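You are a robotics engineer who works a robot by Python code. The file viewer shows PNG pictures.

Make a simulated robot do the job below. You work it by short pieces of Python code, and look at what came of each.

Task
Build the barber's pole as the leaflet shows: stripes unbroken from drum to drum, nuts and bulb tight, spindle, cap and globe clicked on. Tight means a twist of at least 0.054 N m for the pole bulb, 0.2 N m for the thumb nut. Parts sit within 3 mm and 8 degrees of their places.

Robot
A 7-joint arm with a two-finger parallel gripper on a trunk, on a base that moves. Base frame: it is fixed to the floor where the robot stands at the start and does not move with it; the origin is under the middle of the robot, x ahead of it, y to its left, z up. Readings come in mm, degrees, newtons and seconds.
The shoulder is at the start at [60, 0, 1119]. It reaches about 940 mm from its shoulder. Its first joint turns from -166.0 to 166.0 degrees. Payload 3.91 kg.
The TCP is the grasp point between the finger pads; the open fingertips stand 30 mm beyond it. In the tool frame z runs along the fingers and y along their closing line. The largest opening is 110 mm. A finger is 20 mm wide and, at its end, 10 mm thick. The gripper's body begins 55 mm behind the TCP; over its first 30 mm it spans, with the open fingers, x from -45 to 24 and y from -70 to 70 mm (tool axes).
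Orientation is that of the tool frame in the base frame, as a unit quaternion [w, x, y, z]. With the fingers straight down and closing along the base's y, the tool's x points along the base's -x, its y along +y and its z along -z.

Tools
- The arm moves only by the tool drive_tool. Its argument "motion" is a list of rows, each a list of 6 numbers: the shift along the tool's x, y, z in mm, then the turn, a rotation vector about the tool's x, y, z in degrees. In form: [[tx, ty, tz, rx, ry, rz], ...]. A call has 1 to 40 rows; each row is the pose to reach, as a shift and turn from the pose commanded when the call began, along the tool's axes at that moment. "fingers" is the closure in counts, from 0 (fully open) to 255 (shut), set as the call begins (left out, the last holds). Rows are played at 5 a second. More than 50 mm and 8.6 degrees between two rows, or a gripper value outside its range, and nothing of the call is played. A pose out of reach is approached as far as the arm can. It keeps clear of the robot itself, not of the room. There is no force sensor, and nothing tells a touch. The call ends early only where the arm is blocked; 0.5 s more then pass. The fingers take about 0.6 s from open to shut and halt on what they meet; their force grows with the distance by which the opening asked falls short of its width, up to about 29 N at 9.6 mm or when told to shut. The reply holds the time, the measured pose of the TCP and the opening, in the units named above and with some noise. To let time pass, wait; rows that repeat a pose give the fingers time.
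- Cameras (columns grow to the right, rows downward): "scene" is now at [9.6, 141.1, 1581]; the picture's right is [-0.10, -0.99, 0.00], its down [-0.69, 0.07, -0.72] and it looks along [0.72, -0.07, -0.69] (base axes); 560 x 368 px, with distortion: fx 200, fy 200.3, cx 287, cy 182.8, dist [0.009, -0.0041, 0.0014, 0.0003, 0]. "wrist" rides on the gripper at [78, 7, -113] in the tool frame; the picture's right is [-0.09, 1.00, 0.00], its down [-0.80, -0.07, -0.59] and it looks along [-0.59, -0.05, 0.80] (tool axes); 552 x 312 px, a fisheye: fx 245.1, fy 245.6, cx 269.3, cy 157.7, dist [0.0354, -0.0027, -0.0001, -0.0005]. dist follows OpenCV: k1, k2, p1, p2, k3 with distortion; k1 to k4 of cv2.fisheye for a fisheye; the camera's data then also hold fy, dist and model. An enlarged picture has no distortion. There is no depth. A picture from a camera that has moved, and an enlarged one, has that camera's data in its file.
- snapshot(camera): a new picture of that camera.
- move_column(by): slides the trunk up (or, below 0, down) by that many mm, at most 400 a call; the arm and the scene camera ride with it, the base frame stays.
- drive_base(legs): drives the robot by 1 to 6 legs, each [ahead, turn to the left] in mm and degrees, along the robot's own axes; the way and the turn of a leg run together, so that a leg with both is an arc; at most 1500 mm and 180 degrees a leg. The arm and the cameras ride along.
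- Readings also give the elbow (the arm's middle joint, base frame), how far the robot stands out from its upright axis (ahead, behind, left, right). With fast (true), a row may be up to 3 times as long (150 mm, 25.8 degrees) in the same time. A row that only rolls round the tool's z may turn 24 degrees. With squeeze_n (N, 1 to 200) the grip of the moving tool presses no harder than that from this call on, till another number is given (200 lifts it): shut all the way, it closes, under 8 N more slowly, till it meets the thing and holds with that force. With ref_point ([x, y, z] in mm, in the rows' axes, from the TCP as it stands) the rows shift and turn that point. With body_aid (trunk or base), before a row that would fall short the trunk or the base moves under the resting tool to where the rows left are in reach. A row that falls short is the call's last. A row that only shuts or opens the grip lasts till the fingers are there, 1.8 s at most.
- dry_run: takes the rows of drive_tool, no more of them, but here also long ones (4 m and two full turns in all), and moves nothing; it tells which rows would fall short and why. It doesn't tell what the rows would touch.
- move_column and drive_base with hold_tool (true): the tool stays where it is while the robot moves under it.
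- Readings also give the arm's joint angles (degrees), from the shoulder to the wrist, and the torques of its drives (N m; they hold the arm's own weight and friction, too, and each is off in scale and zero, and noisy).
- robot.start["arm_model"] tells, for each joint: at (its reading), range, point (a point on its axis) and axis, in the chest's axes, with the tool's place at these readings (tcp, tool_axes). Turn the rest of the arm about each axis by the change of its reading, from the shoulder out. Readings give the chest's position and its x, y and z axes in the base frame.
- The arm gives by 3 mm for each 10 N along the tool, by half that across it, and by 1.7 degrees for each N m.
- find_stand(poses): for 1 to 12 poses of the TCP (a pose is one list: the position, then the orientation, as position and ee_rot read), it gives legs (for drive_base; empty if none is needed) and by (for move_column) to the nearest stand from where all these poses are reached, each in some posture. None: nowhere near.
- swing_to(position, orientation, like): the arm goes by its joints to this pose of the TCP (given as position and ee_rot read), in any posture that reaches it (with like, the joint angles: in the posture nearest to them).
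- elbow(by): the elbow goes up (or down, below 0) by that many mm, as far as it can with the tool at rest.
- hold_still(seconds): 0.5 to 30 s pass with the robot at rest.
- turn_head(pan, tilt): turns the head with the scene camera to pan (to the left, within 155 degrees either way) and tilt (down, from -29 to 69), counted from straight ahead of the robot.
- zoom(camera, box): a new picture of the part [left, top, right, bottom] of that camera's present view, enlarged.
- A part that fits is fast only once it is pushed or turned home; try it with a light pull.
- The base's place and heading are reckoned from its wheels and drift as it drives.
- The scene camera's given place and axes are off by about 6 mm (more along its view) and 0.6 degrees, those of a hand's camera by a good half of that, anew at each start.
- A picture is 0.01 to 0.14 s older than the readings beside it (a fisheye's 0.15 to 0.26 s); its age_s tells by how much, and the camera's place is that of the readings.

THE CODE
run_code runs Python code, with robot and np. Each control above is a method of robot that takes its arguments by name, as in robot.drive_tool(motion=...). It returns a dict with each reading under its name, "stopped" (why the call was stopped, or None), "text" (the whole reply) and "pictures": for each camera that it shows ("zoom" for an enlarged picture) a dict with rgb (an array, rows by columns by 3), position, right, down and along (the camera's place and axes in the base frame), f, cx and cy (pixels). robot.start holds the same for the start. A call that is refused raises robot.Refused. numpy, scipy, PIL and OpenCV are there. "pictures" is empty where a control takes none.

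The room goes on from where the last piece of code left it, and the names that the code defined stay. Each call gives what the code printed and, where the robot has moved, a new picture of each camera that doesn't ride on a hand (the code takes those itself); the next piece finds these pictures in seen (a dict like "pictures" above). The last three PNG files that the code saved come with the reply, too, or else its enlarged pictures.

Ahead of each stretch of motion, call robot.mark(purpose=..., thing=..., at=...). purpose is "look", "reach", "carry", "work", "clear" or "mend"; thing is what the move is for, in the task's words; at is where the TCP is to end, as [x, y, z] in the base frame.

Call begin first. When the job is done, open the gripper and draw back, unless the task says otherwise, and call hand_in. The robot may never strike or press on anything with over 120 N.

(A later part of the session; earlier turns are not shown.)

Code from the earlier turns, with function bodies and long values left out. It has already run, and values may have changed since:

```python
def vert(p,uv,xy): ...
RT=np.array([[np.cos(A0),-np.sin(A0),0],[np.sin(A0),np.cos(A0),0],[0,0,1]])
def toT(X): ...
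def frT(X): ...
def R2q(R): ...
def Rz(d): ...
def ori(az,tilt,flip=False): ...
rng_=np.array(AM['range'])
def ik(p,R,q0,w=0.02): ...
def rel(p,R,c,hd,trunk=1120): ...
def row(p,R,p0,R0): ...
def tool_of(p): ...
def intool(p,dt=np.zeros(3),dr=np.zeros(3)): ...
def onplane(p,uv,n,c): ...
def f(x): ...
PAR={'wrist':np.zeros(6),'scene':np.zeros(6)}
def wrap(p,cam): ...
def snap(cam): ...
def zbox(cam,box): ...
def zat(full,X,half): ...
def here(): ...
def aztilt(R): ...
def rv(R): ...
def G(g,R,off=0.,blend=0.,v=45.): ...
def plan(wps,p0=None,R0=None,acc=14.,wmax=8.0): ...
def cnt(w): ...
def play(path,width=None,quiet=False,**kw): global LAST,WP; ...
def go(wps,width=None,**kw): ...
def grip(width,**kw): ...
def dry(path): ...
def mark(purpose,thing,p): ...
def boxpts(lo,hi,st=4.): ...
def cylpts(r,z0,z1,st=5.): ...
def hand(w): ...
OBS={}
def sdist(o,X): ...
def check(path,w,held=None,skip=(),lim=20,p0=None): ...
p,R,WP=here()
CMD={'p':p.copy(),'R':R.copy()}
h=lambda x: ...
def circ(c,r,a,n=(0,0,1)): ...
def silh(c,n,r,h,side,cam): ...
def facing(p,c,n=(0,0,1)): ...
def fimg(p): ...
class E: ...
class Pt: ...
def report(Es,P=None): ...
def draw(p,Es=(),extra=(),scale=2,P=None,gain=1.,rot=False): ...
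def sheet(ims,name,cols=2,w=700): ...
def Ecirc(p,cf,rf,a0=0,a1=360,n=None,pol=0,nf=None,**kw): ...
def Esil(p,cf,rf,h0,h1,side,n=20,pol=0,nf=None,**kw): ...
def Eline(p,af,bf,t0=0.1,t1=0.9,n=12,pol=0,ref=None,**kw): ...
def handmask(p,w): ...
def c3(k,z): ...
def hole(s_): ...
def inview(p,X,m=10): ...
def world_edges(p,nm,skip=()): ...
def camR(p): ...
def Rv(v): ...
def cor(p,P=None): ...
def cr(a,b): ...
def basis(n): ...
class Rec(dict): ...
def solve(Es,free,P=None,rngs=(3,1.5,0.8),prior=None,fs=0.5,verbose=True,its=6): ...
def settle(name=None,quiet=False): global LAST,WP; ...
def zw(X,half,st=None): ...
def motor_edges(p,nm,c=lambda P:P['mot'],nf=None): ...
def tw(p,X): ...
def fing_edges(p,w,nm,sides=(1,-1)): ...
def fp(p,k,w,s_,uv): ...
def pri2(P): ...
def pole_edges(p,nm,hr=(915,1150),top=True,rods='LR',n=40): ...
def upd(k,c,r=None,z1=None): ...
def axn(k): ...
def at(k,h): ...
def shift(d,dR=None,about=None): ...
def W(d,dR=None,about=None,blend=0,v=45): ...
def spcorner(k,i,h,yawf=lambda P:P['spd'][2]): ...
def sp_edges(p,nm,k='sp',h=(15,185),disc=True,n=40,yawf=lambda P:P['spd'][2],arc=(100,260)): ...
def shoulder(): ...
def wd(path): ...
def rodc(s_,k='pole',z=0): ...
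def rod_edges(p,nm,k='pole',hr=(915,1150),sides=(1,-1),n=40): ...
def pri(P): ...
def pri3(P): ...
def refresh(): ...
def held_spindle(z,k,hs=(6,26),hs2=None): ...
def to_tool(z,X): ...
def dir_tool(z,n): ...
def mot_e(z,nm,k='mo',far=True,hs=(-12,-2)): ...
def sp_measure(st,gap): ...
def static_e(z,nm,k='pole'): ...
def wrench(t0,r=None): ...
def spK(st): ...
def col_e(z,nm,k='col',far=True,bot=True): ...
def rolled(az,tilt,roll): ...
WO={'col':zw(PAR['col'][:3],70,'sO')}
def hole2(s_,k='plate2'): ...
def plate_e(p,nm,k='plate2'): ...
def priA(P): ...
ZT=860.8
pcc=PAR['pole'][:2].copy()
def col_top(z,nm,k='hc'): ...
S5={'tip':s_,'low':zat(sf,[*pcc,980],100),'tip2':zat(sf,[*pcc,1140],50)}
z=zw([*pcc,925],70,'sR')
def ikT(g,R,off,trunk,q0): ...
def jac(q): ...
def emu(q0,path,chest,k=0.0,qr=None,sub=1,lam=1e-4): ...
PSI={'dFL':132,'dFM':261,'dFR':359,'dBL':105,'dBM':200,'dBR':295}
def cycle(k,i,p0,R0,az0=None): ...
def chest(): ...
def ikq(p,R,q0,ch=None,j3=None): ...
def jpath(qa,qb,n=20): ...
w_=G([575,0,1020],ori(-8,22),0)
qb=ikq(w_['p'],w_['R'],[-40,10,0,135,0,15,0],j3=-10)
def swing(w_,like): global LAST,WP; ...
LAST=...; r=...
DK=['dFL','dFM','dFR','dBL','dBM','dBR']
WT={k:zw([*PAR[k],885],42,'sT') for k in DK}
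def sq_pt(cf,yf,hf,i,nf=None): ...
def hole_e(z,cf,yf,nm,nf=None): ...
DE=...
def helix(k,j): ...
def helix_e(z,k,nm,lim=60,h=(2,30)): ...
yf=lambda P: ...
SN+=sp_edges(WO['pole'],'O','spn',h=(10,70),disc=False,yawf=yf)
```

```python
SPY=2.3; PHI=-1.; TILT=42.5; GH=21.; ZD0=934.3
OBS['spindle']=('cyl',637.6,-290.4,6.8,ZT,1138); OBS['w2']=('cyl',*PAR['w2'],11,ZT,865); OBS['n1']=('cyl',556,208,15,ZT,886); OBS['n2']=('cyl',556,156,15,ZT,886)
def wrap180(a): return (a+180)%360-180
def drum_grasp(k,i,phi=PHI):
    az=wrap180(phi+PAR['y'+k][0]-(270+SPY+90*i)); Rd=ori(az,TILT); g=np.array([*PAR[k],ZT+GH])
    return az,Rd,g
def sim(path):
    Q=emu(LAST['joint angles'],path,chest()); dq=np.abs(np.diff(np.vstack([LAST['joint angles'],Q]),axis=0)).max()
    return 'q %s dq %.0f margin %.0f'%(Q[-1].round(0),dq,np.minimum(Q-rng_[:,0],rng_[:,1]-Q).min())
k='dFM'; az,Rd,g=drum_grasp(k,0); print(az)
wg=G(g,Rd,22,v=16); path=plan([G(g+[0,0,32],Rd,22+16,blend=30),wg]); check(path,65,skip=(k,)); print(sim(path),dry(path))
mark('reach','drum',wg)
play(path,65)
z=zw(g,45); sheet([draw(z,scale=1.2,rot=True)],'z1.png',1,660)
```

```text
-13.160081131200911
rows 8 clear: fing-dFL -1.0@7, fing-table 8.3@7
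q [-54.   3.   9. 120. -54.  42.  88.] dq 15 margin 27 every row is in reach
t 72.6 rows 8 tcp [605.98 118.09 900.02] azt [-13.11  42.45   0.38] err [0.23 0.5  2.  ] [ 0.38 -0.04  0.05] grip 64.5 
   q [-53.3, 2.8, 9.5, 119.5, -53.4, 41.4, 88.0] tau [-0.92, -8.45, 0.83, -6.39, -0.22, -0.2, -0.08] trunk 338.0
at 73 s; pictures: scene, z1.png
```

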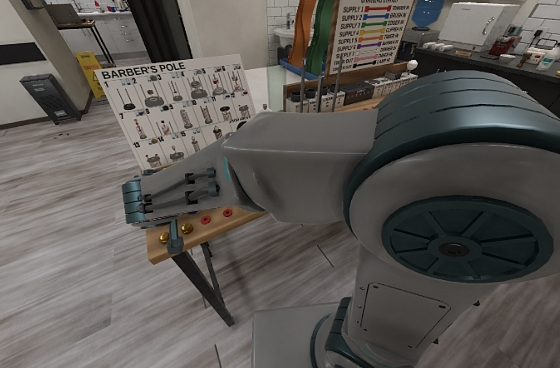

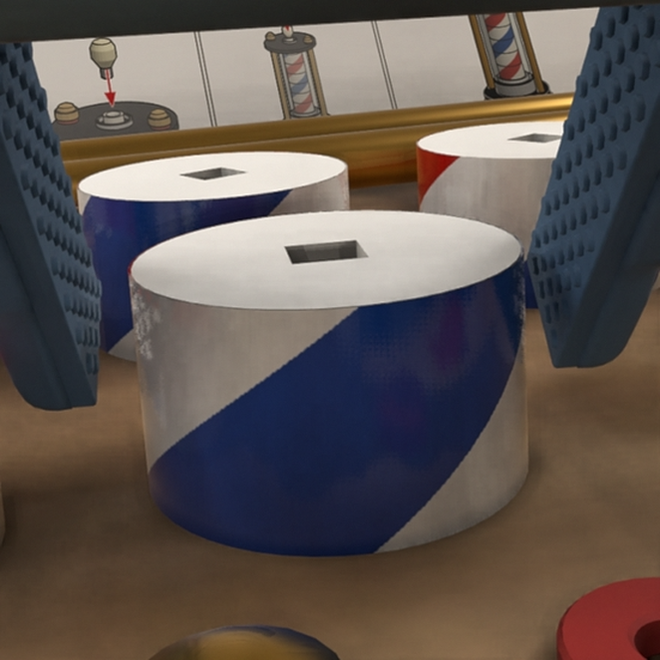

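```python
grip(0,squeeze_n=16); settle('d0')
PAR['drr']=np.array([27.7,27.9,27.7])
def drum_e(z,k,nm,hole=True,bot=True,top=True,hs=(1.5,6.5)):
    f_=facing(z,PAR[k]); n=axn(k); H=lambda P:P['dr'][1]
    Es=[Esil(z,at(k,0),lambda P:P['dr'][0],hs[0],hs[1],s_,n=8,nf=n,thr=6,name=nm+'s') for s_ in (1,-1)]
    if top: Es+=[Ecirc(z,at(k,H),lambda P:P['drr'][0],f_+a,f_+b,nf=n,pol=-1,thr=8,name=nm+'t') for a,b in ((-65,65),(115,245))]
    if bot: Es+=[Ecirc(z,at(k,0),lambda P:P['drr'][2],f_-70,f_+70,nf=n,thr=6,name=nm+'b')]
    Es+=helix_e(z,k,nm)
    return Es
def drum_inhand(st,k,yaw0,name='z1.png'):
    z=zw(np.array([*PAR[k],ZT+16]),40,st); z.pop('mask'); PAR['hd']=np.r_[PAR[k],ZT-0.3,0,0,yaw0+.9]
    solve(drum_e(z,'hd','w'),[('hd',[0,1,2])],rngs=(3,),verbose=False)
    HE=drum_e(z,'hd','w'); PAR['hy']=np.array([yaw0])
    HH=hole_e(z,at('hd',lambda P:P['dr'][1]),lambda P:P['hy'][0],'w',axn('hd'))
    solve(HE+HH,['hd','hy'],rngs=(1.5,.8,.5),prior=lambda P:P['hd'][3:5]/2); report(HE+HH)
    global HD,HDR
    HD=to_tool(z,PAR['hd'][:3]); e1,e2,n=basis(axn('hd')(PAR)); a=np.radians(PAR['hd'][5]-.9); ex=np.cos(a)*e1+np.sin(a)*e2
    HDR=np.stack([dir_tool(z,ex),dir_tool(z,np.cross(n,ex)),dir_tool(z,n)],1); print('in tool',HD)
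    return z,HE+HH
z,HE=drum_inhand('d0','dFM',PAR['ydFM'][0])
z2=zw([*PAR['dFL'],885],45,'d0')
sheet([draw(z,HE,scale=1.5,rot=True),draw(z2,extra=[circ([*PAR['dFL'],892.5],27.7,np.arange(0,360,6))],scale=1.5,rot=True)],'z1.png',2,828)
```

```text
t 73.9 rows 1 tcp [604.83 119.05 899.29] azt [-12.96  42.66   0.42] err [-0.93  1.46  1.27] [ 0.37 -0.24  0.2 ] grip 55.0 
   q [-53.3, 2.8, 9.6, 119.6, -53.9, 41.4, 88.3] tau [-0.21, -7.91, 0.67, -6.65, -0.04, 0.04, -0.14] trunk 338.0
settled tcp [604.86 118.88 899.18] azt [-12.98  42.65   0.44] err [-0.89  1.29  1.16] [ 0.4  -0.25  0.18] read-cam [1.04 1.22 0.82] grip 55.0
hd [619.06 115.84 860.58  -0.28  -0.1  260.14] sd [0.05 0.02 0.02 0.03 0.03 0.07]
hy [259.98] sd [0.45]
n 158 med|r| 0.175
ws 8 mean -0.12 mad 0.16 | ws 8 mean 0.21 mad 0.21 | wt 21 mean 0.21 mad 0.26 | wt 21 mean -0.12 mad 0.19 | wb 22 mean -0.16 mad 0.16 | wx2 21 mean 0.04 mad 0.18 | wx3 17 mean -0.14 mad 0.18 | wh 10 mean 0.20 mad 0.20 | wh 10 mean 0.06 mad 0.06 | wh 10 mean 0.01 mad 0.05 | wh 10 mean 0.27 mad 0.27 | 
in tool [15.48 -0.07 38.23]
at 74 s; pictures: scene, z1.png
```

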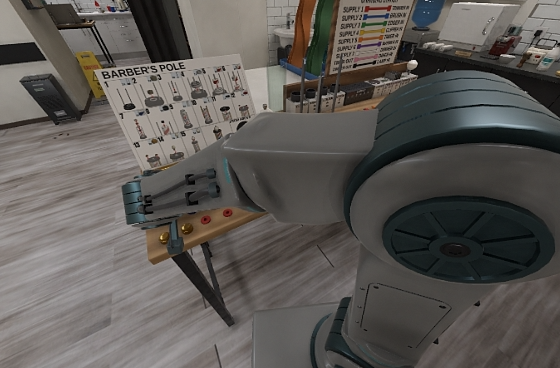

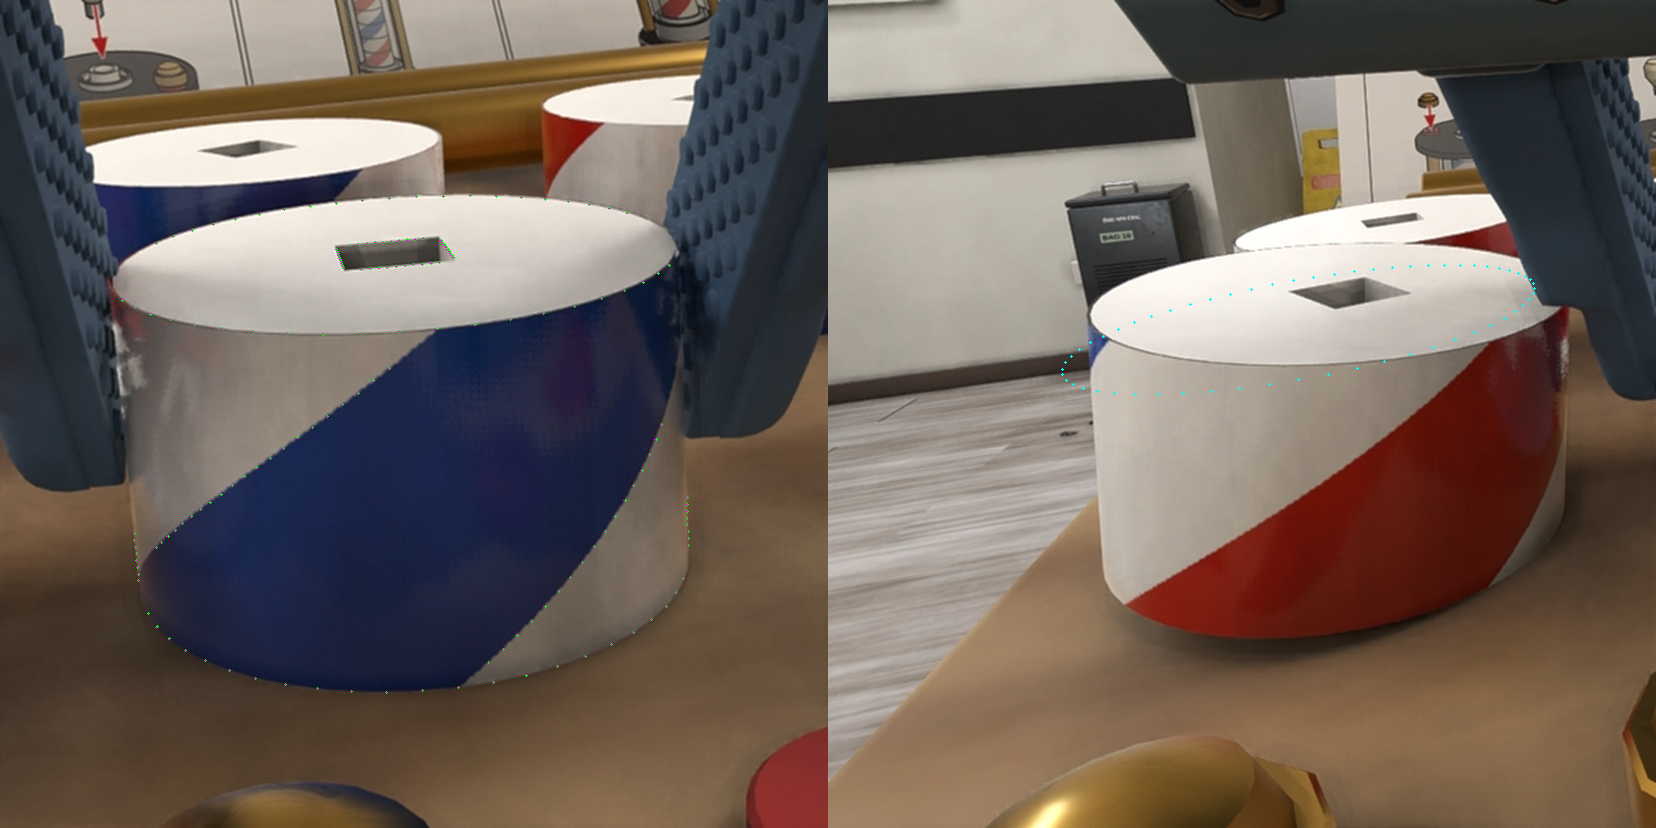

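```python
def set_inhand(z,yaw=None):
    global HD,HDR
    yaw=(PAR['hd'][5]*2+PAR['hy'][0])/3 if yaw is None else yaw
    HD=to_tool(z,PAR['hd'][:3]); e1,e2,n=basis(axn('hd')(PAR)); a=np.radians(yaw); ex=np.cos(a)*e1+np.sin(a)*e2
    HDR=np.stack([dir_tool(z,ex),dir_tool(z,np.cross(n,ex)),dir_tool(z,n)],1)
set_inhand(z)
_check=check
def check(path,w,held=None,skip=(),lim=20,p0=None):
    import io,contextlib,re
    b=io.StringIO()
    with contextlib.redirect_stdout(b): _check(path,w,held,skip,lim,p0)
    s=b.getvalue(); print(s,end=''); return {m[0]:float(m[1]) for m in re.findall(r'(\S+-\S+) (-?[\d.]+)@',s)}
def safe(res,m=3,ignore=()):
    bad={k:v for k,v in res.items() if v<m and k not in ignore}
    assert not bad,bad
SPC=np.array([637.6,-290.5]); ZTIP=1137.5
def drum_carry(i,v0=45):
    Rp=Rz(270+SPY+90*i)@HDR.T; g0=CMD['p']+CMD['R']@HD
    wp=G([*SPC,ZTIP+4],Rp,HD,v=16)
    wps=[G(g0+[0,0,14],CMD['R'],HD,blend=6,v=v0),G(g0+[0,0,80],CMD['R'],HD,blend=55),G([632,-175,1200],Rp,HD,blend=80),G([*SPC,1196],Rp,HD,blend=28),wp]
    return plan(wps),wp
def heldd(): return cylpts(28,0,32)@HDR.T+HD
OBS.pop('dFM')
path,wp=drum_carry(0,5); print(aztilt(wp['R']))
res=check(path,55,held=heldd()); print(sim(path),dry(path))
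```

```text
[-0.77 42.4   0.28]
rows 19 clear: held-table 3.2@0, fing-dFL 5.3@0, fing-table 13.1@0, fing-rodL 16.6@18, fing-rodR 16.6@18, held-rodL 18.7@15
q [-39.   1. -50.  75.  24.  69. -35.] dq 10 margin 28 every row is in reach
at 74 s; pictures: scene
```

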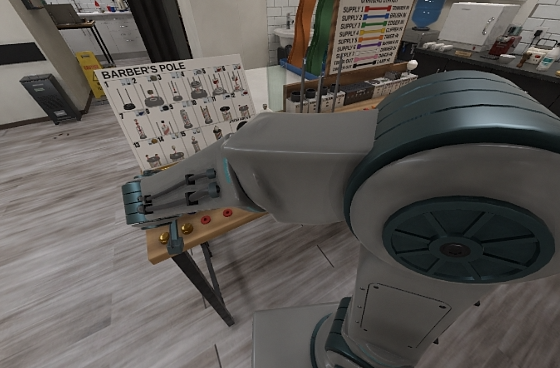

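```python
mark('carry','drum',G([*SPC,ZD0],wp['R'],HD))
play(path); settle('e0')
def top_pics(st,zc=1135):
    z=zw([*SPC,zc],48,st); z.pop('mask'); sf=snap('scene'); s_=zat(sf,[*SPC,zc],55); s_['st']=st+'s'; PAR[st+'s']=np.zeros(6); return z,s_,sf
z,s_,sf=top_pics('e0')
sheet([draw(z,scale=1.5,rot=True),draw(s_,scale=2)],'z1.png',2,900)
zf=zat(sf,[*PAR['dFL'],880],70); sheet([draw(zf,extra=[circ([*PAR[k],892.5],27.7,np.arange(0,360,10)) for k in DK],scale=1.5)],'z2.png',1,840)
```

```text
t 78.7 rows 19 tcp [ 623.13 -290.35 1179.77] azt [-0.9 42.6  0.3] err [-0.13  0.07 -0.4 ] [ 0.01 -0.2  -0.13] grip 54.9 
   q [-35.6, 0.6, -45.8, 75.0, 24.3, 69.0, -35.0] tau [-0.61, -7.25, 0.51, -9.39, 0.5, -0.64, 0.01] trunk 338.0
settled tcp [ 623.21 -290.44 1179.83] azt [-0.92 42.58  0.3 ] err [-0.05 -0.01 -0.34] [ 0.01 -0.18 -0.15] read-cam [2.17 0.94 0.57] grip 54.9
at 79 s; pictures: scene, z1.png, z2.png
```

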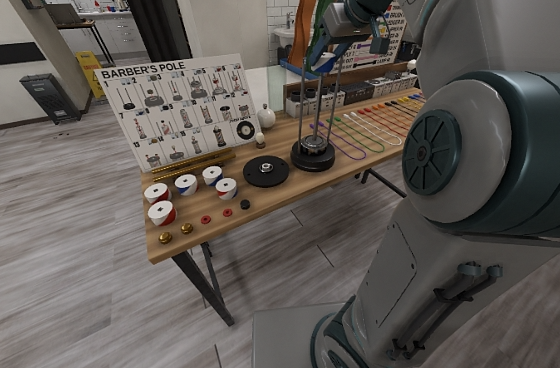

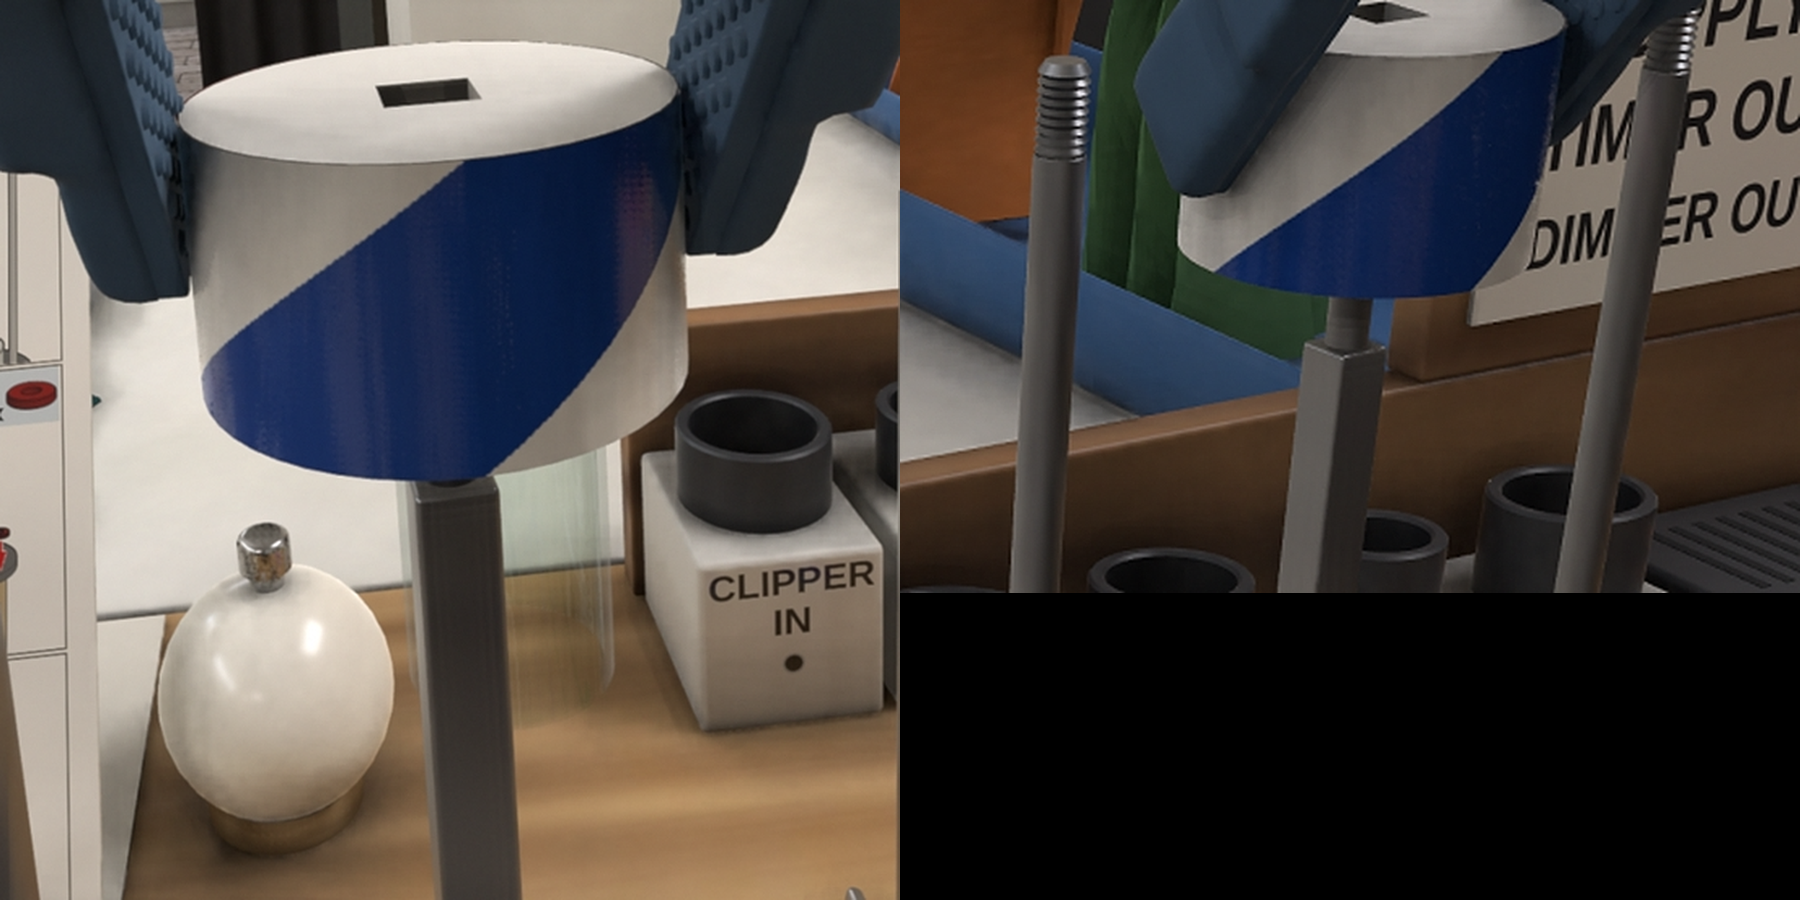

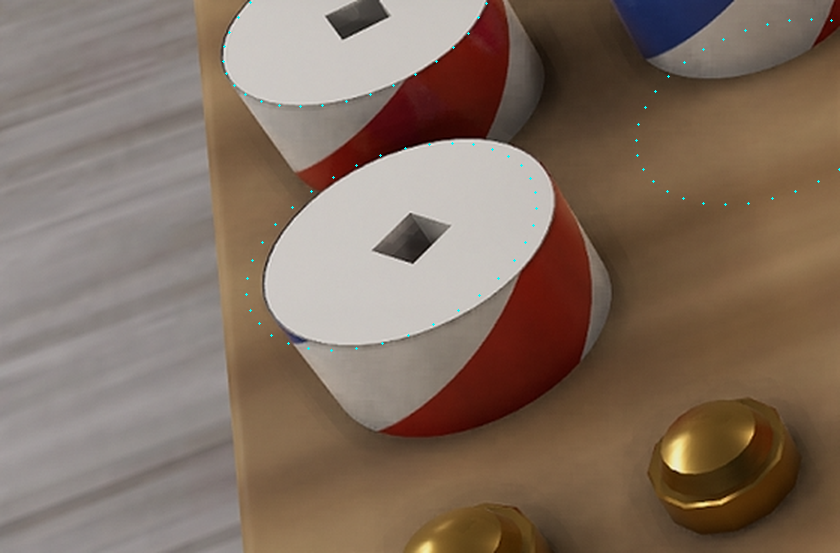

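```python
PAR['sq']=np.array([5.0,0.8]); PAR['tipd']=np.array([3.4])
def sq_sil(z,k,side,h0,h1,n=25,nm=''):
    def f(P,t,cam):
        e1,e2,nn=basis(axn(k)(P)); c=P[k][:3]; d=cam-c; d=d-nn*(d@nn); D=np.linalg.norm(d); d/=D; s=cr(nn,d)*side
        s=s*np.sqrt(1-(6/D)**2)+d*6/D
        a=np.radians(P['spy'][0]); ex=np.cos(a)*e1+np.sin(a)*e2; ey=cr(nn,ex); A,rho=P['sq']
        return c+np.outer(t,nn)+(A-rho)*(np.sign(s@ex)*ex+np.sign(s@ey)*ey)+rho*s
    return E(z,f,np.linspace(h0,h1,n),0,lambda P,t:P[k][:3]+np.outer(t,[0,0,1]),thr=5,name=nm+'sq')
def top_fit(z,s_,st,hs=(-40,-3),show=True,fit_sq=False):
    tp,tR=tool_of(z); Rd=tR@HDR; n=Rd[:,2]
    yaw=np.degrees(np.arctan2(Rd[1,0],Rd[0,0])); PAR['hd']=np.r_[tp+tR@HD,np.degrees(n[:2]/n[2]),yaw]; h0=PAR['hd'].copy()
    PAR['st']=np.array([*SPC,1129.,0,0])
    HE=drum_e(z,'hd','w'); solve(HE,['hd'],rngs=(1.5,.8,.5),prior=lambda P:(P['hd'][3:5]-h0[3:5])/1,verbose=False)
    print('drum',PAR['hd'],'slip',PAR['hd']-h0)
    HS_=drum_e(s_,'hd','s',top=False); solve(HS_,[(st+'s',[0,1,2])],rngs=(3,1.5,.7),prior=lambda P:P[st+'s'][:3]/2,verbose=False)
    SE=[sq_sil(p,'st',sd,hs[0],hs[1],nm=nm) for p,nm in ((z,'w'),(s_,'s')) for sd in (1,-1)]
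    solve(SE,[('st',[0,1])],rngs=(3,1.5),verbose=False)
    solve(HE+HS_+SE,['hd',('st',[0,1,3,4]),(st+'s',[0,1,2])]+(['sq'] if fit_sq else []),rngs=(1,.6),prior=lambda P:np.r_[P[st+'s'][:3]/2,P['st'][3:]/.2,(P['hd'][3:5]-h0[3:5])/1],verbose=['st','sq',st+'s'])
    off=PAR['hd'][:2]-PAR['st'][:2]; print('drum-spindle',off,'tilt',PAR['hd'][3:5]-PAR['st'][3:5],'yaw',wrap180(PAR['hd'][5]-SPY),'z',PAR['hd'][2])
    if show: sheet([draw(z,HE+SE,scale=1.5,rot=True),draw(s_,HS_+SE,scale=2)],'z1.png',2,800)
    return off,HE+HS_+SE
off,EE=top_fit(z,s_,'e0',fit_sq=True); report(EE)
```

```text
drum [ 637.81 -290.56 1141.05   -0.13   -0.08  -87.86] slip [ 0.13 -0.02 -0.16  0.06 -0.07 -0.01]
st [ 637.11 -290.77 1129.      0.     -0.07] sd [0.1  0.03 0.09 0.06]
e0s [ 1.33 -1.84 -2.37  0.    0.    0.  ] sd [0.43 0.34 0.14]
sq [ 4.4  -1.18] sd [0.02 0.11]
n 283 med|r| 0.125
drum-spindle [0.68 0.21] tilt [-0.12 -0.01] yaw -90.16698162481227 z 1141.057642569596
ws 8 mean -0.08 mad 0.11 | ws 8 mean 0.41 mad 0.41 | wt 21 mean 0.09 mad 0.14 | wt 21 mean 0.02 mad 0.16 | wb 23 mean -0.13 mad 0.16 | wx2 21 mean 0.08 mad 0.10 | wx3 18 mean -0.19 mad 0.19 | ss 8 mean -0.72 mad 0.72 | ss 8 mean -0.21 mad 0.21 | sb 23 mean -0.04 mad 0.11 | sx2 28 mean -0.03 mad 0.04 | sx3 5 mean 0.22 mad 0.22 | wsq 25 mean -0.01 mad 0.20 | wsq 23 mean -0.02 mad 0.05 | ssq 18 mean -0.03 mad 0.17 | ssq 25 mean -0.04 mad 0.11 |
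at 79 s; pictures: z1.png
```

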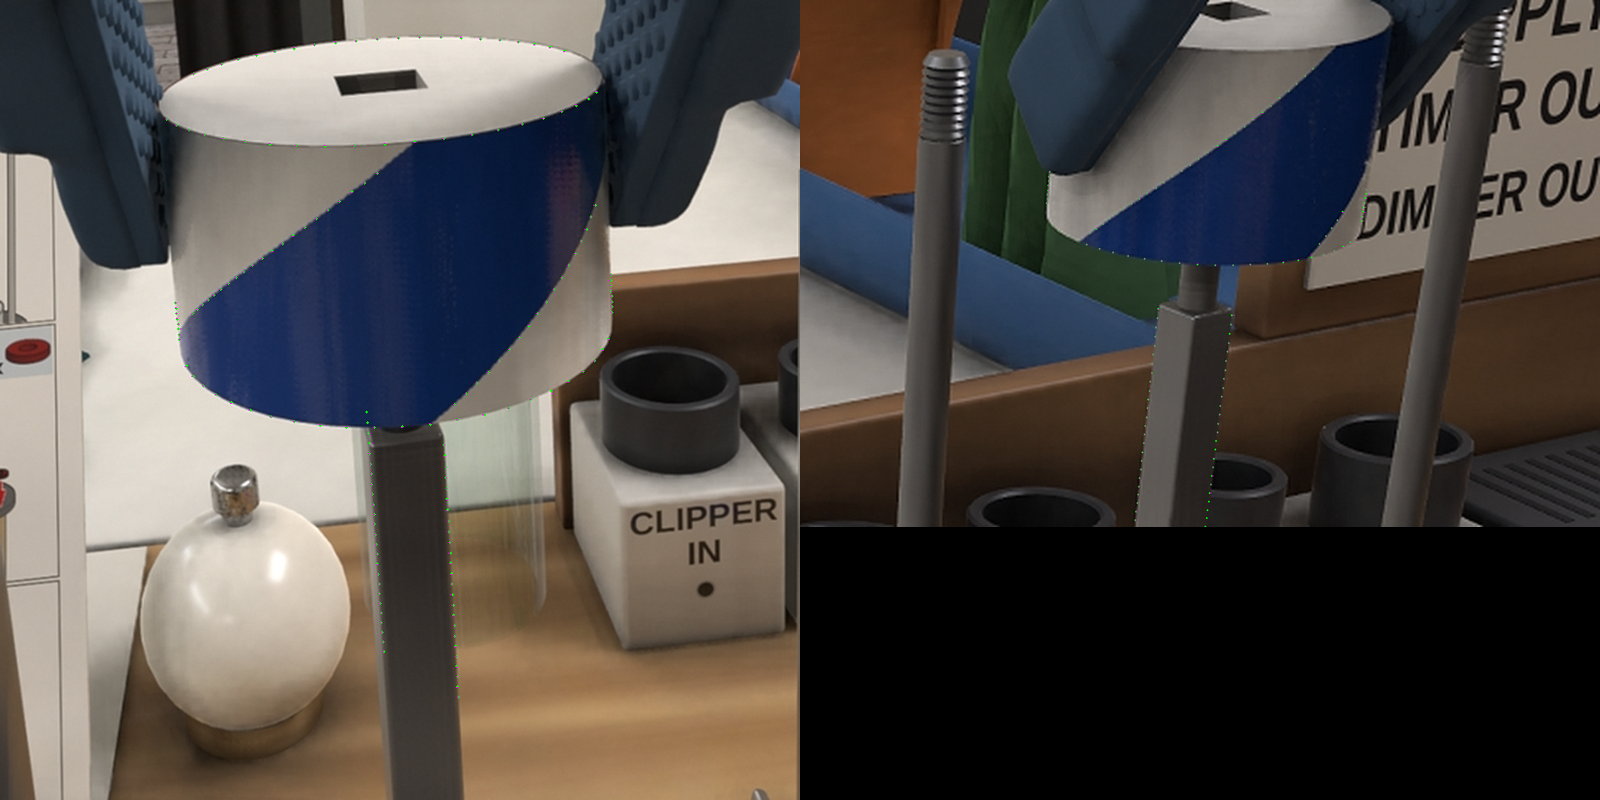

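```python
zz=zw([*SPC,1115],18,'e0'); zz.pop('mask'); ss=zat(sf,[*SPC,1122],22); ss['st']='e0s'
PAR['sq'][:]=[5.0,0.6]
SE=[sq_sil(p,'st',sd,-25,-3) for p in (zz,ss) for sd in (1,-1)]
for e in SE: e.search(PAR,1.0)
sheet([draw(zz,SE,scale=1.5,rot=True,gain=1.6),draw(ss,SE,scale=2,gain=1.6)],'z1.png',2,850)
```

```text
at 79 s; pictures: z1.png
```

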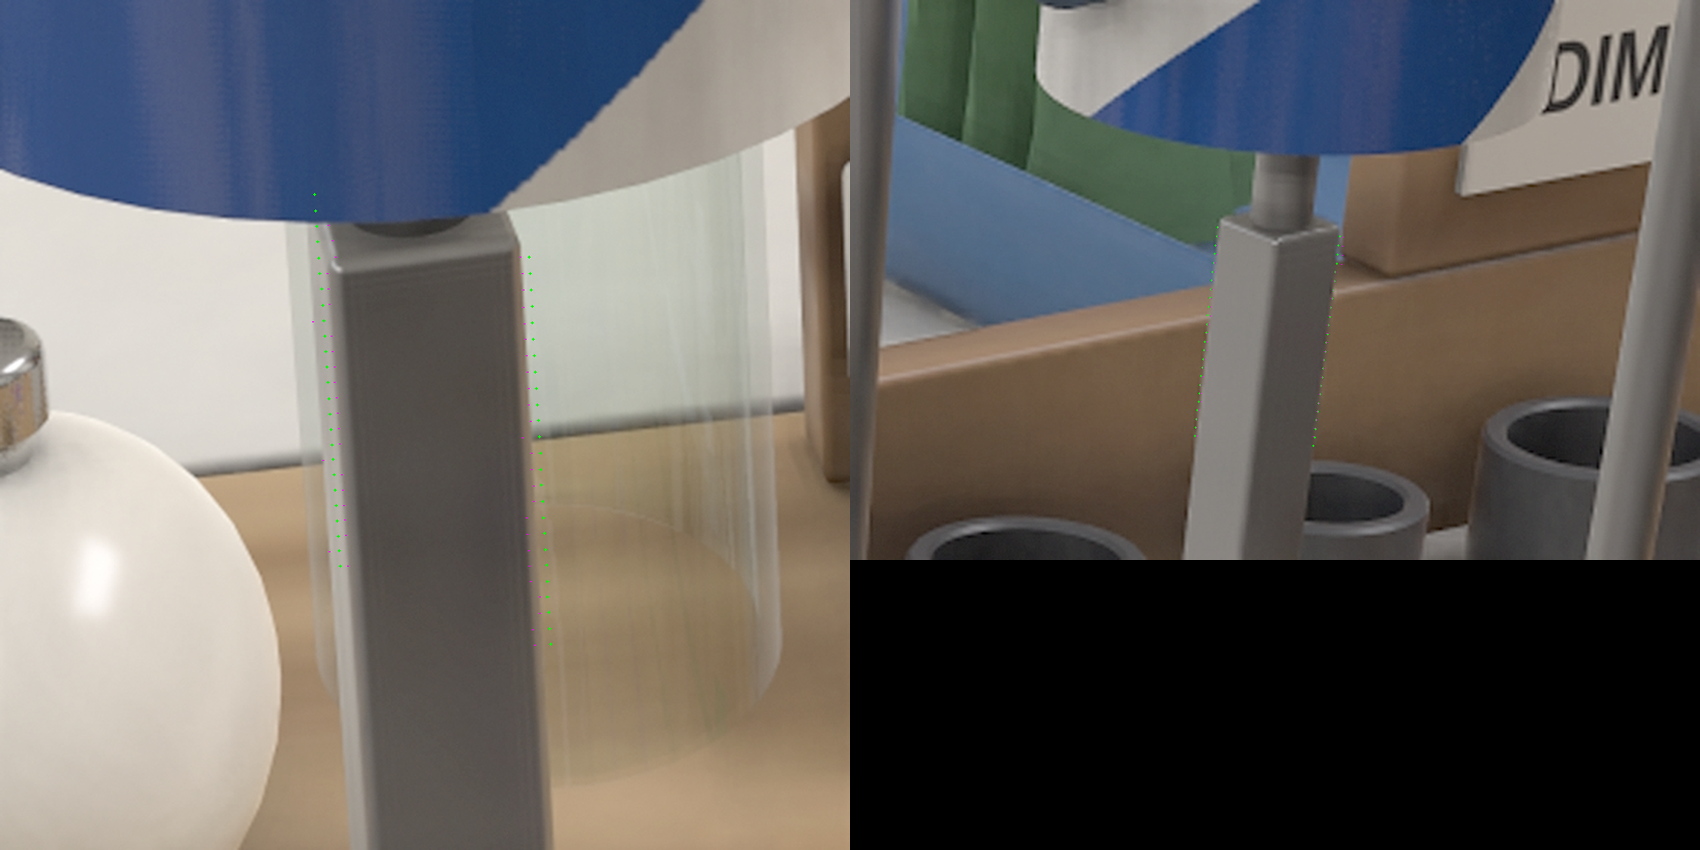

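```python
def top_fit(st,hs=(-30,-3),show=True):
    z,s_,sf=top_pics(st,1142)
    zz=zw([*SPC,1112],20,st); zz.pop('mask'); ss=zat(sf,[*SPC,1122],24); ss['st']=st+'s'
    tp,tR=tool_of(z); Rd=tR@HDR; n=Rd[:,2]
    yaw=np.degrees(np.arctan2(Rd[1,0],Rd[0,0])); PAR['hd']=np.r_[tp+tR@HD,np.degrees(n[:2]/n[2]),yaw]; h0=PAR['hd'].copy()
    PAR['st']=np.array([*SPC,1126.,0,0])
    HE=drum_e(z,'hd','w'); solve(HE,['hd'],rngs=(1.5,.8,.5),prior=lambda P:(P['hd'][3:5]-h0[3:5])/1,verbose=False)
    print('drum',PAR['hd'],'slip',PAR['hd']-h0)
    HS_=drum_e(s_,'hd','s',top=False); solve(HS_,[(st+'s',[0,1,2])],rngs=(3.5,1.5,.7),prior=lambda P:P[st+'s'][:3]/2,verbose=False)
    SW=[sq_sil(zz,'st',sd,hs[0],hs[1],nm='w%d'%sd) for sd in (1,-1)]; SS=[sq_sil(ss,'st',sd,hs[0],hs[1],nm='s%d'%sd) for sd in (1,-1)]
    SW[0].pol=1
    solve(SW[:1]+SS,[('st',[0,1])],rngs=(3,1.5,.6),verbose=False)
    solve(HE+HS_+SW+SS,['hd',('st',[0,1]),(st+'s',[0,1,2])],rngs=(.5,.35),prior=lambda P:np.r_[P[st+'s'][:3]/2,(P['hd'][3:5]-h0[3:5])/1],verbose=['st',st+'s'])
    report(SW+SS)
    off=PAR['hd'][:2]-PAR['st'][:2]; print('drum-spindle',off,'tilt',PAR['hd'][3:5],'yaw',wrap180(PAR['hd'][5]-SPY),'z',PAR['hd'][2])
    if show: sheet([draw(z,HE,scale=1.1,rot=True),draw(zz,SW,scale=1.1,rot=True,gain=1.5),draw(s_,HS_,scale=1.1),draw(ss,SS,scale=1.1,gain=1.5)],'z1.png',2,600)
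    return off
off=top_fit('e0')
```

```text
drum [ 637.79 -290.58 1141.07   -0.14   -0.07  -87.88] slip [ 0.12 -0.04 -0.14  0.05 -0.06 -0.03]
st [ 635.69 -289.75 1126.      0.      0.  ] sd [0.09 0.01]
e0s [ 0.2  -0.97 -2.    0.    0.    0.  ] sd [0.41 0.33 0.14]
n 260 med|r| 0.206
w1sq 19 mean 0.04 mad 0.14 | w-1sq 4 mean 4.13 mad 4.13 | s1sq 22 mean 0.85 mad 0.85 | s-1sq 25 mean 0.32 mad 0.32 | 
drum-spindle [ 2.11 -0.83] tilt [-0.13 -0.08] yaw -90.20804065445212 z 1141.0674819732285
at 79 s; pictures: z1.png
```

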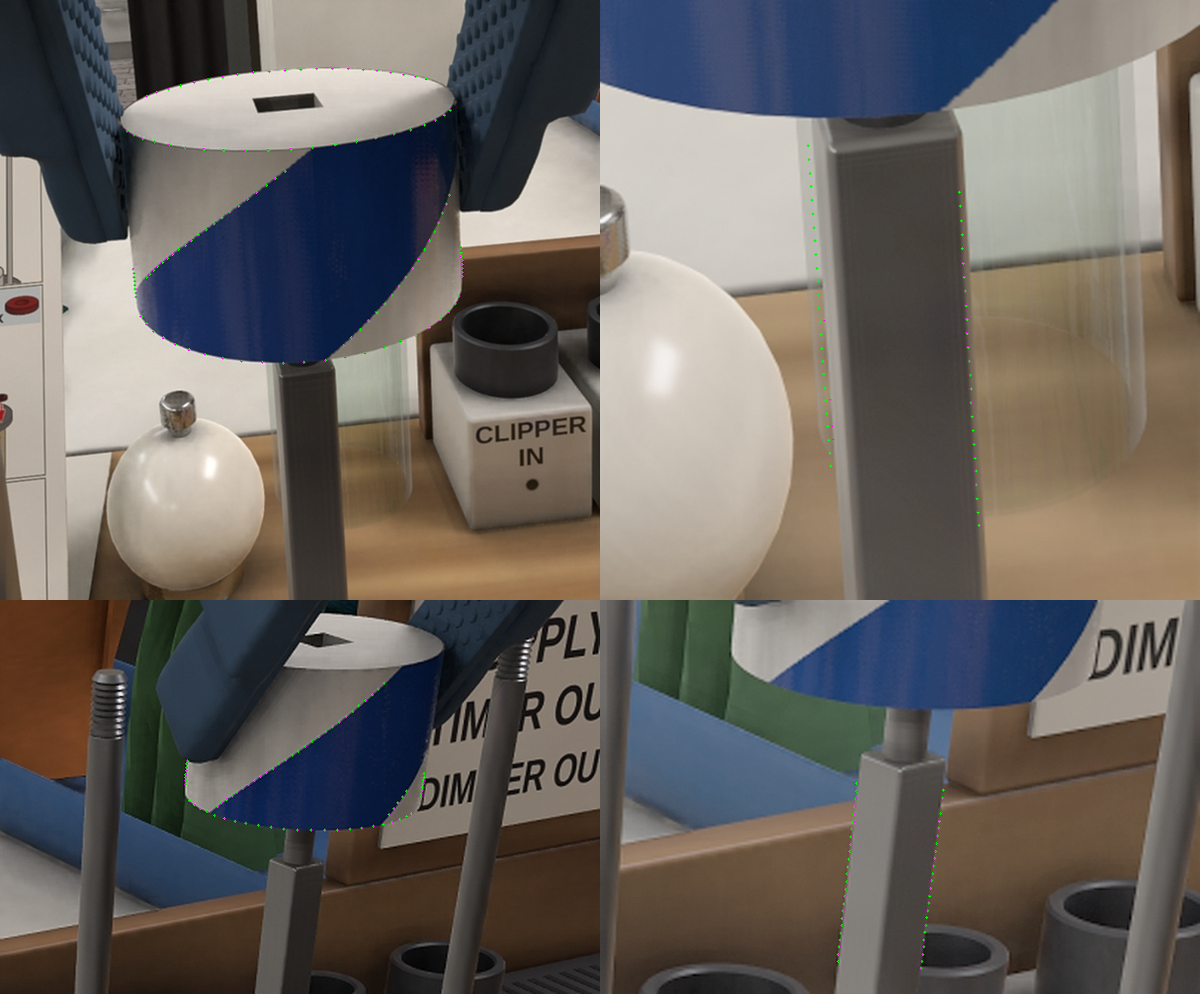

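```python
PAR['ffw']=np.array([4.5]); PAR['sq'][:]=[4.95,0.75]
def face_e(z,k,h0,h1,nm='w'):
    def pt(sd,h):
        def f(P):
            e1,e2,nn=basis(axn(k)(P)); a=np.radians(P['spy'][0]); ex=np.cos(a)*e1+np.sin(a)*e2
            return P[k][:3]+nn*h-4.85*ex+sd*P['ffw'][0]*cr(nn,ex)
        return f
    return [Eline(z,pt(sd,h0),pt(sd,h1),0,1,n=25,pol=1,ref=lambda P,t:P[k][:3]+np.outer(h0+(h1-h0)*t/10,[0,0,1])+[-4.85,0,0],thr=4,name=nm+'f%d'%sd) for sd in (1,-1)]
def top_fit(st,hs=(-30,-3),show=True):
    z,s_,sf=top_pics(st,1142)
    zz=zw([*SPC,1112],28,st); zz.pop('mask'); ss=zat(sf,[*SPC,1122],24); ss['st']=st+'s'
    tp,tR=tool_of(z); Rd=tR@HDR; n=Rd[:,2]
    yaw=np.degrees(np.arctan2(Rd[1,0],Rd[0,0])); PAR['hd']=np.r_[tp+tR@HD,np.degrees(n[:2]/n[2]),yaw]; h0=PAR['hd'].copy()
    PAR['st']=np.array([*SPC,1126.,0,0])
    HE=drum_e(z,'hd','w'); solve(HE,['hd'],rngs=(1.5,.8,.5),prior=lambda P:(P['hd'][3:5]-h0[3:5])/1,verbose=False)
    print('drum',PAR['hd'],'slip',PAR['hd']-h0)
    HS_=drum_e(s_,'hd','s',top=False); solve(HS_,[(st+'s',[0,1,2])],rngs=(3.5,1.5,.7),prior=lambda P:P[st+'s'][:3]/2,verbose=False)
    SW=face_e(zz,'st',*hs); SS=[sq_sil(ss,'st',sd,hs[0],hs[1],nm='s%d'%sd) for sd in (1,-1)]
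    solve(SW+SS,[('st',[0,1])],rngs=(3,1.5,.6),verbose=False)
    solve(HE+HS_+SW+SS,['hd',('st',[0,1]),(st+'s',[0,1,2]),'ffw'],rngs=(.5,.35),prior=lambda P:np.r_[P[st+'s'][:3]/2,(P['hd'][3:5]-h0[3:5])/1],verbose=['st',st+'s','ffw'])
    report(SW+SS)
    off=PAR['hd'][:2]-PAR['st'][:2]; print('drum-spindle',off,'tilt',PAR['hd'][3:5],'yaw',wrap180(PAR['hd'][5]-SPY),'z',PAR['hd'][2])
    if show: sheet([draw(z,HE,scale=1.1,rot=True),draw(zz,SW,scale=1.1,rot=True,gain=1.5),draw(s_,HS_,scale=1.1),draw(ss,SS,scale=1.1,gain=1.5)],'z1.png',2,600)
    return off
off=top_fit('e0')
```

```text
drum [ 637.8  -290.58 1141.07   -0.13   -0.07  -87.88] slip [ 0.12 -0.04 -0.14  0.05 -0.06 -0.03]
st [ 636.19 -290.09 1126.      0.      0.  ] sd [0.09 0.01]
e0s [ 1.15 -1.74 -2.31  0.    0.    0.  ] sd [0.37 0.29 0.12]
ffw [4.66] sd [0.01]
n 282 med|r| 0.145
wf1 25 mean 0.01 mad 0.12 | wf-1 19 mean 0.04 mad 0.11 | s1sq 23 mean -0.13 mad 0.16 | s-1sq 25 mean -0.13 mad 0.17 | 
drum-spindle [ 1.59 -0.49] tilt [-0.13 -0.08] yaw -90.16318584387471 z 1141.0777562907733
at 79 s; pictures: z1.png
```

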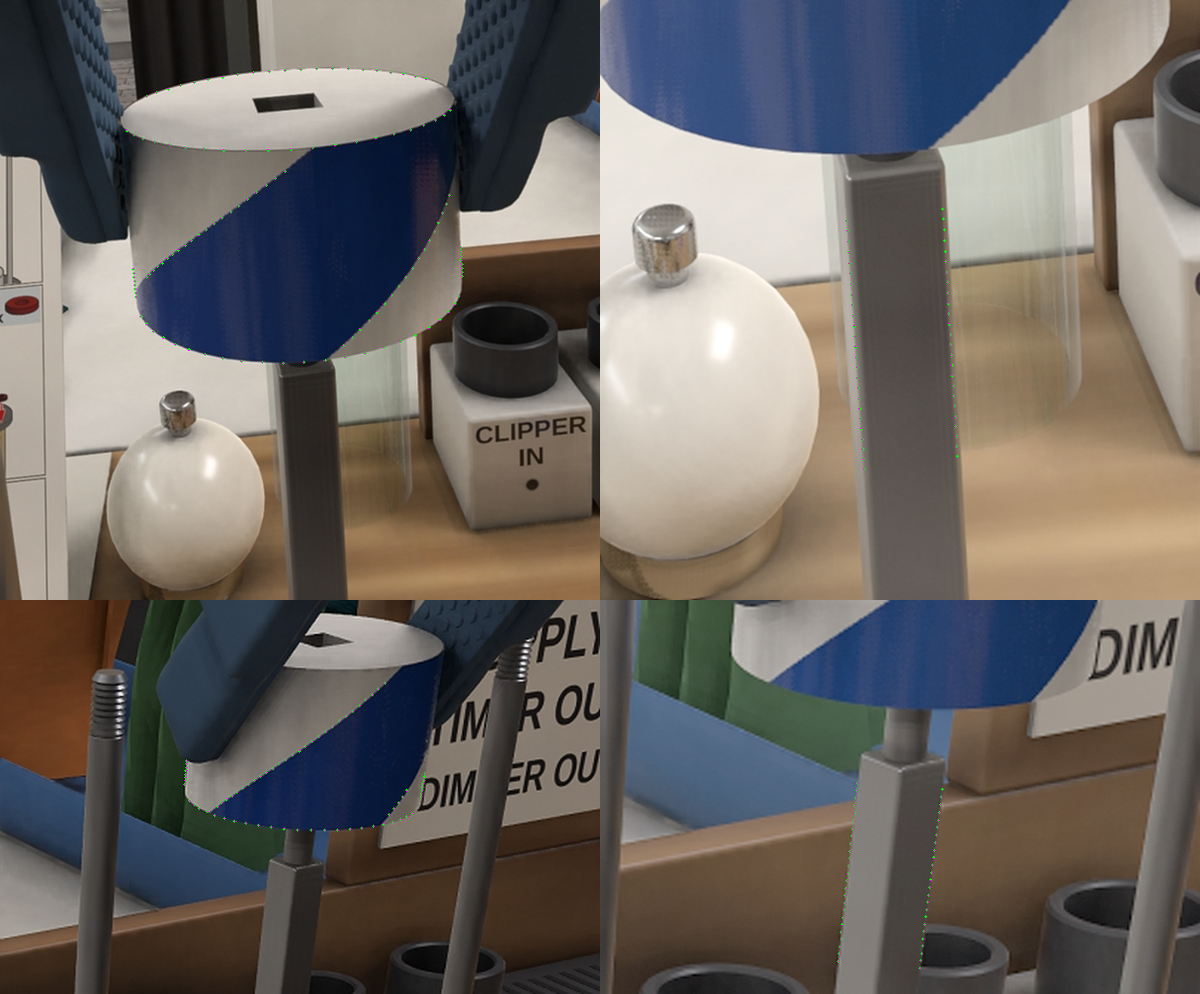

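```python
ss=zat(sf,[*SPC,1122],24); ss['st']='e0s'
c=sq_pt(lambda P:P['st'][:3],lambda P:SPY,lambda P:4.7,1)(PAR)
print(vert(cor(ss),[300*560/600,166*560/600],c))
tau0=LAST['joint torques']
def after_thread(st):
    settle(st); print('force',wrench(tau0)[0])
    tp,tR=tool_of(WP); z=zw(tp+tR@HD+[0,0,10],48,st); z.pop('mask'); Rd=tR@HDR; n=Rd[:,2]
    PAR['hd']=np.r_[tp+tR@HD,np.degrees(n[:2]/n[2]),np.degrees(np.arctan2(Rd[1,0],Rd[0,0]))]; h0=PAR['hd'].copy()
    HE=drum_e(z,'hd','w'); solve(HE,['hd'],rngs=(2.5,1.2,.5),prior=lambda P:(P['hd'][3:5]-h0[3:5])/2,verbose=False)
    print('drum',PAR['hd'],'slip',PAR['hd']-h0); return z,HE
go([W([-1.25,0.3,-3],v=4,blend=1.5),W([-1.25,0.3,-19.5],v=4)])
z,HE=after_thread('f0'); sheet([draw(z,HE,scale=1.3,rot=True)],'z1.png',1,718)
```

```text
(array([ 631.26, -285.64, 1127.77]), np.float64(0.07811803559565748))
t 80.7 rows 5 tcp [ 622.17 -291.09 1159.34] azt [-0.99 42.71  0.31] err [ 0.16 -0.96 -1.33] [ 0.02 -0.32 -0.22] grip 54.9 
   q [-36.0, -1.0, -45.0, 79.8, 23.2, 65.3, -35.6] tau [-0.06, -7.15, 0.69, -9.37, 0.36, -0.65, 0.03] trunk 338.0
settled tcp [ 621.98 -291.29 1159.42] azt [-1.01 42.7   0.29] err [-0.02 -1.16 -1.25] [ 0.   -0.31 -0.24] read-cam [0.28 0.01 1.78] grip 54.9
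force [-1.26 -0.08 -0.12]
drum [ 636.65 -291.47 1120.67   -0.24   -0.06  -88.  ] slip [ 0.12 -0.05 -0.16  0.06 -0.06 -0.05]
at 81 s; pictures: scene, z1.png
```

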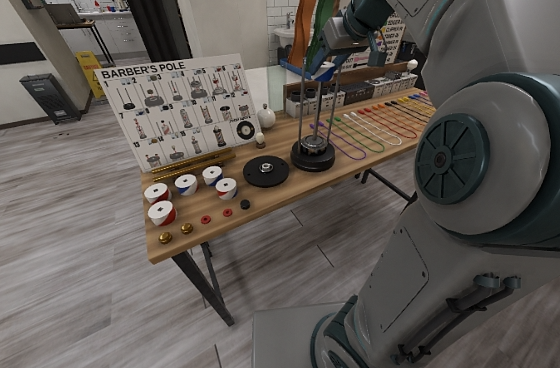

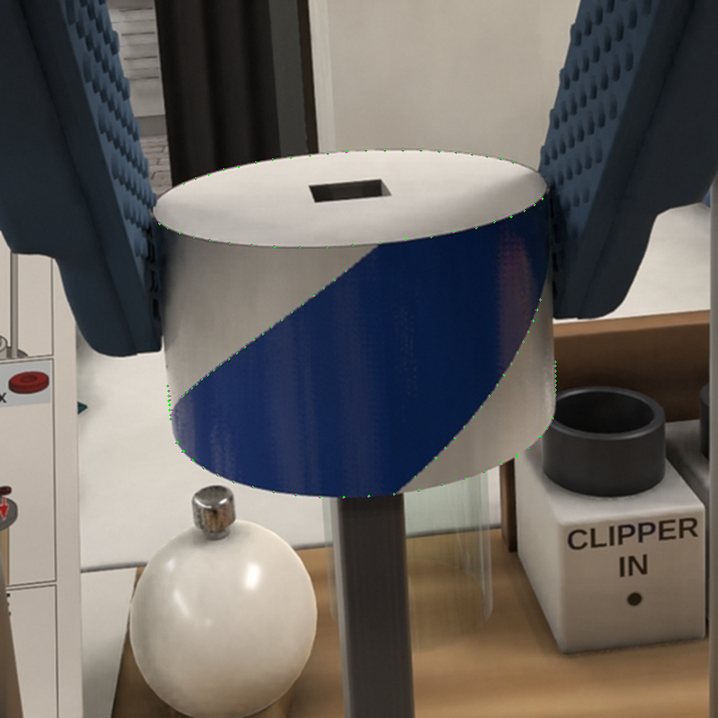

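```python
Rp=CMD['R'].copy()
w_=G([637.0,-290.3,ZD0+2.5],Rp,HD,v=22); path=plan([w_],acc=8); res=check(path,55,held=None,skip=()); print(sim(path)); safe(res)
play(path)
z,HE=after_thread('g0')
zw_=zw([*pcc,950],85,'g0'); A_=static_e(zw_,'w')[:4]
PAR['lip']=np.array([*pcc,935.6,0,0]); f_=facing(zw_,PAR['lip']); A_+=[Ecirc(zw_,at('lip',-8.1),lambda P:P['cold'][0],f_-60,f_+60,name='sh')]
solve(A_,['g0'],rngs=(2,1,.6),prior=lambda P:np.r_[P['g0'][:3]/1,P['g0'][3:]/.05*.5]); print('drum true',PAR['hd'][:3]+PAR['g0'][:3],'cmd',CMD['p']+CMD['R']@HD)
sheet([draw(z,scale=1.3,rot=True),draw(zw_,A_,scale=1.3,rot=True,gain=1.3)],'z1.png',2,718)
```

```text
rows 11 clear: fing-lip 10.8@10, body-spindle 12.1@10, fing-rodL 13.3@8, fing-rodR 13.3@8, body-rodR 14.6@10, body-rodL 14.9@9, fing-collar 18.9@10
q [-38.  -2. -46. 111.  33.  38. -53.] dq 4 margin 36
t 83.6 rows 11 tcp [ 623.46 -290.92  973.95] azt [-1.06 42.58  0.22] err [ 0.81 -0.69 -1.52] [-0.06 -0.19 -0.29] grip 54.9 
   q [-35.6, -2.2, -44.2, 111.2, 33.9, 37.9, -53.5] tau [-0.17, -7.63, 0.7, -9.81, 0.39, -0.68, 0.01] trunk 338.0
settled tcp [ 623.54 -290.91  974.28] azt [-1.03 42.55  0.21] err [ 0.88 -0.68 -1.19] [-0.07 -0.16 -0.26] read-cam [-0.2   0.79  1.82] grip 54.9
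force [-0.17 -0.01 -1.58]
drum [ 638.12 -291.11  935.42    0.03    0.02  -87.97] slip [ 0.13 -0.01 -0.23  0.19 -0.05 -0.01]
g0 [-0.75  0.11  0.81  0.04 -0.    0.01] sd [0.07 0.05 0.08 0.04 0.05 0.05]
n 98 med|r| 0.204
drum true [ 637.38 -291.    936.23] cmd [ 637.  -290.3  936.8]
at 84 s; pictures: scene, z1.png
```

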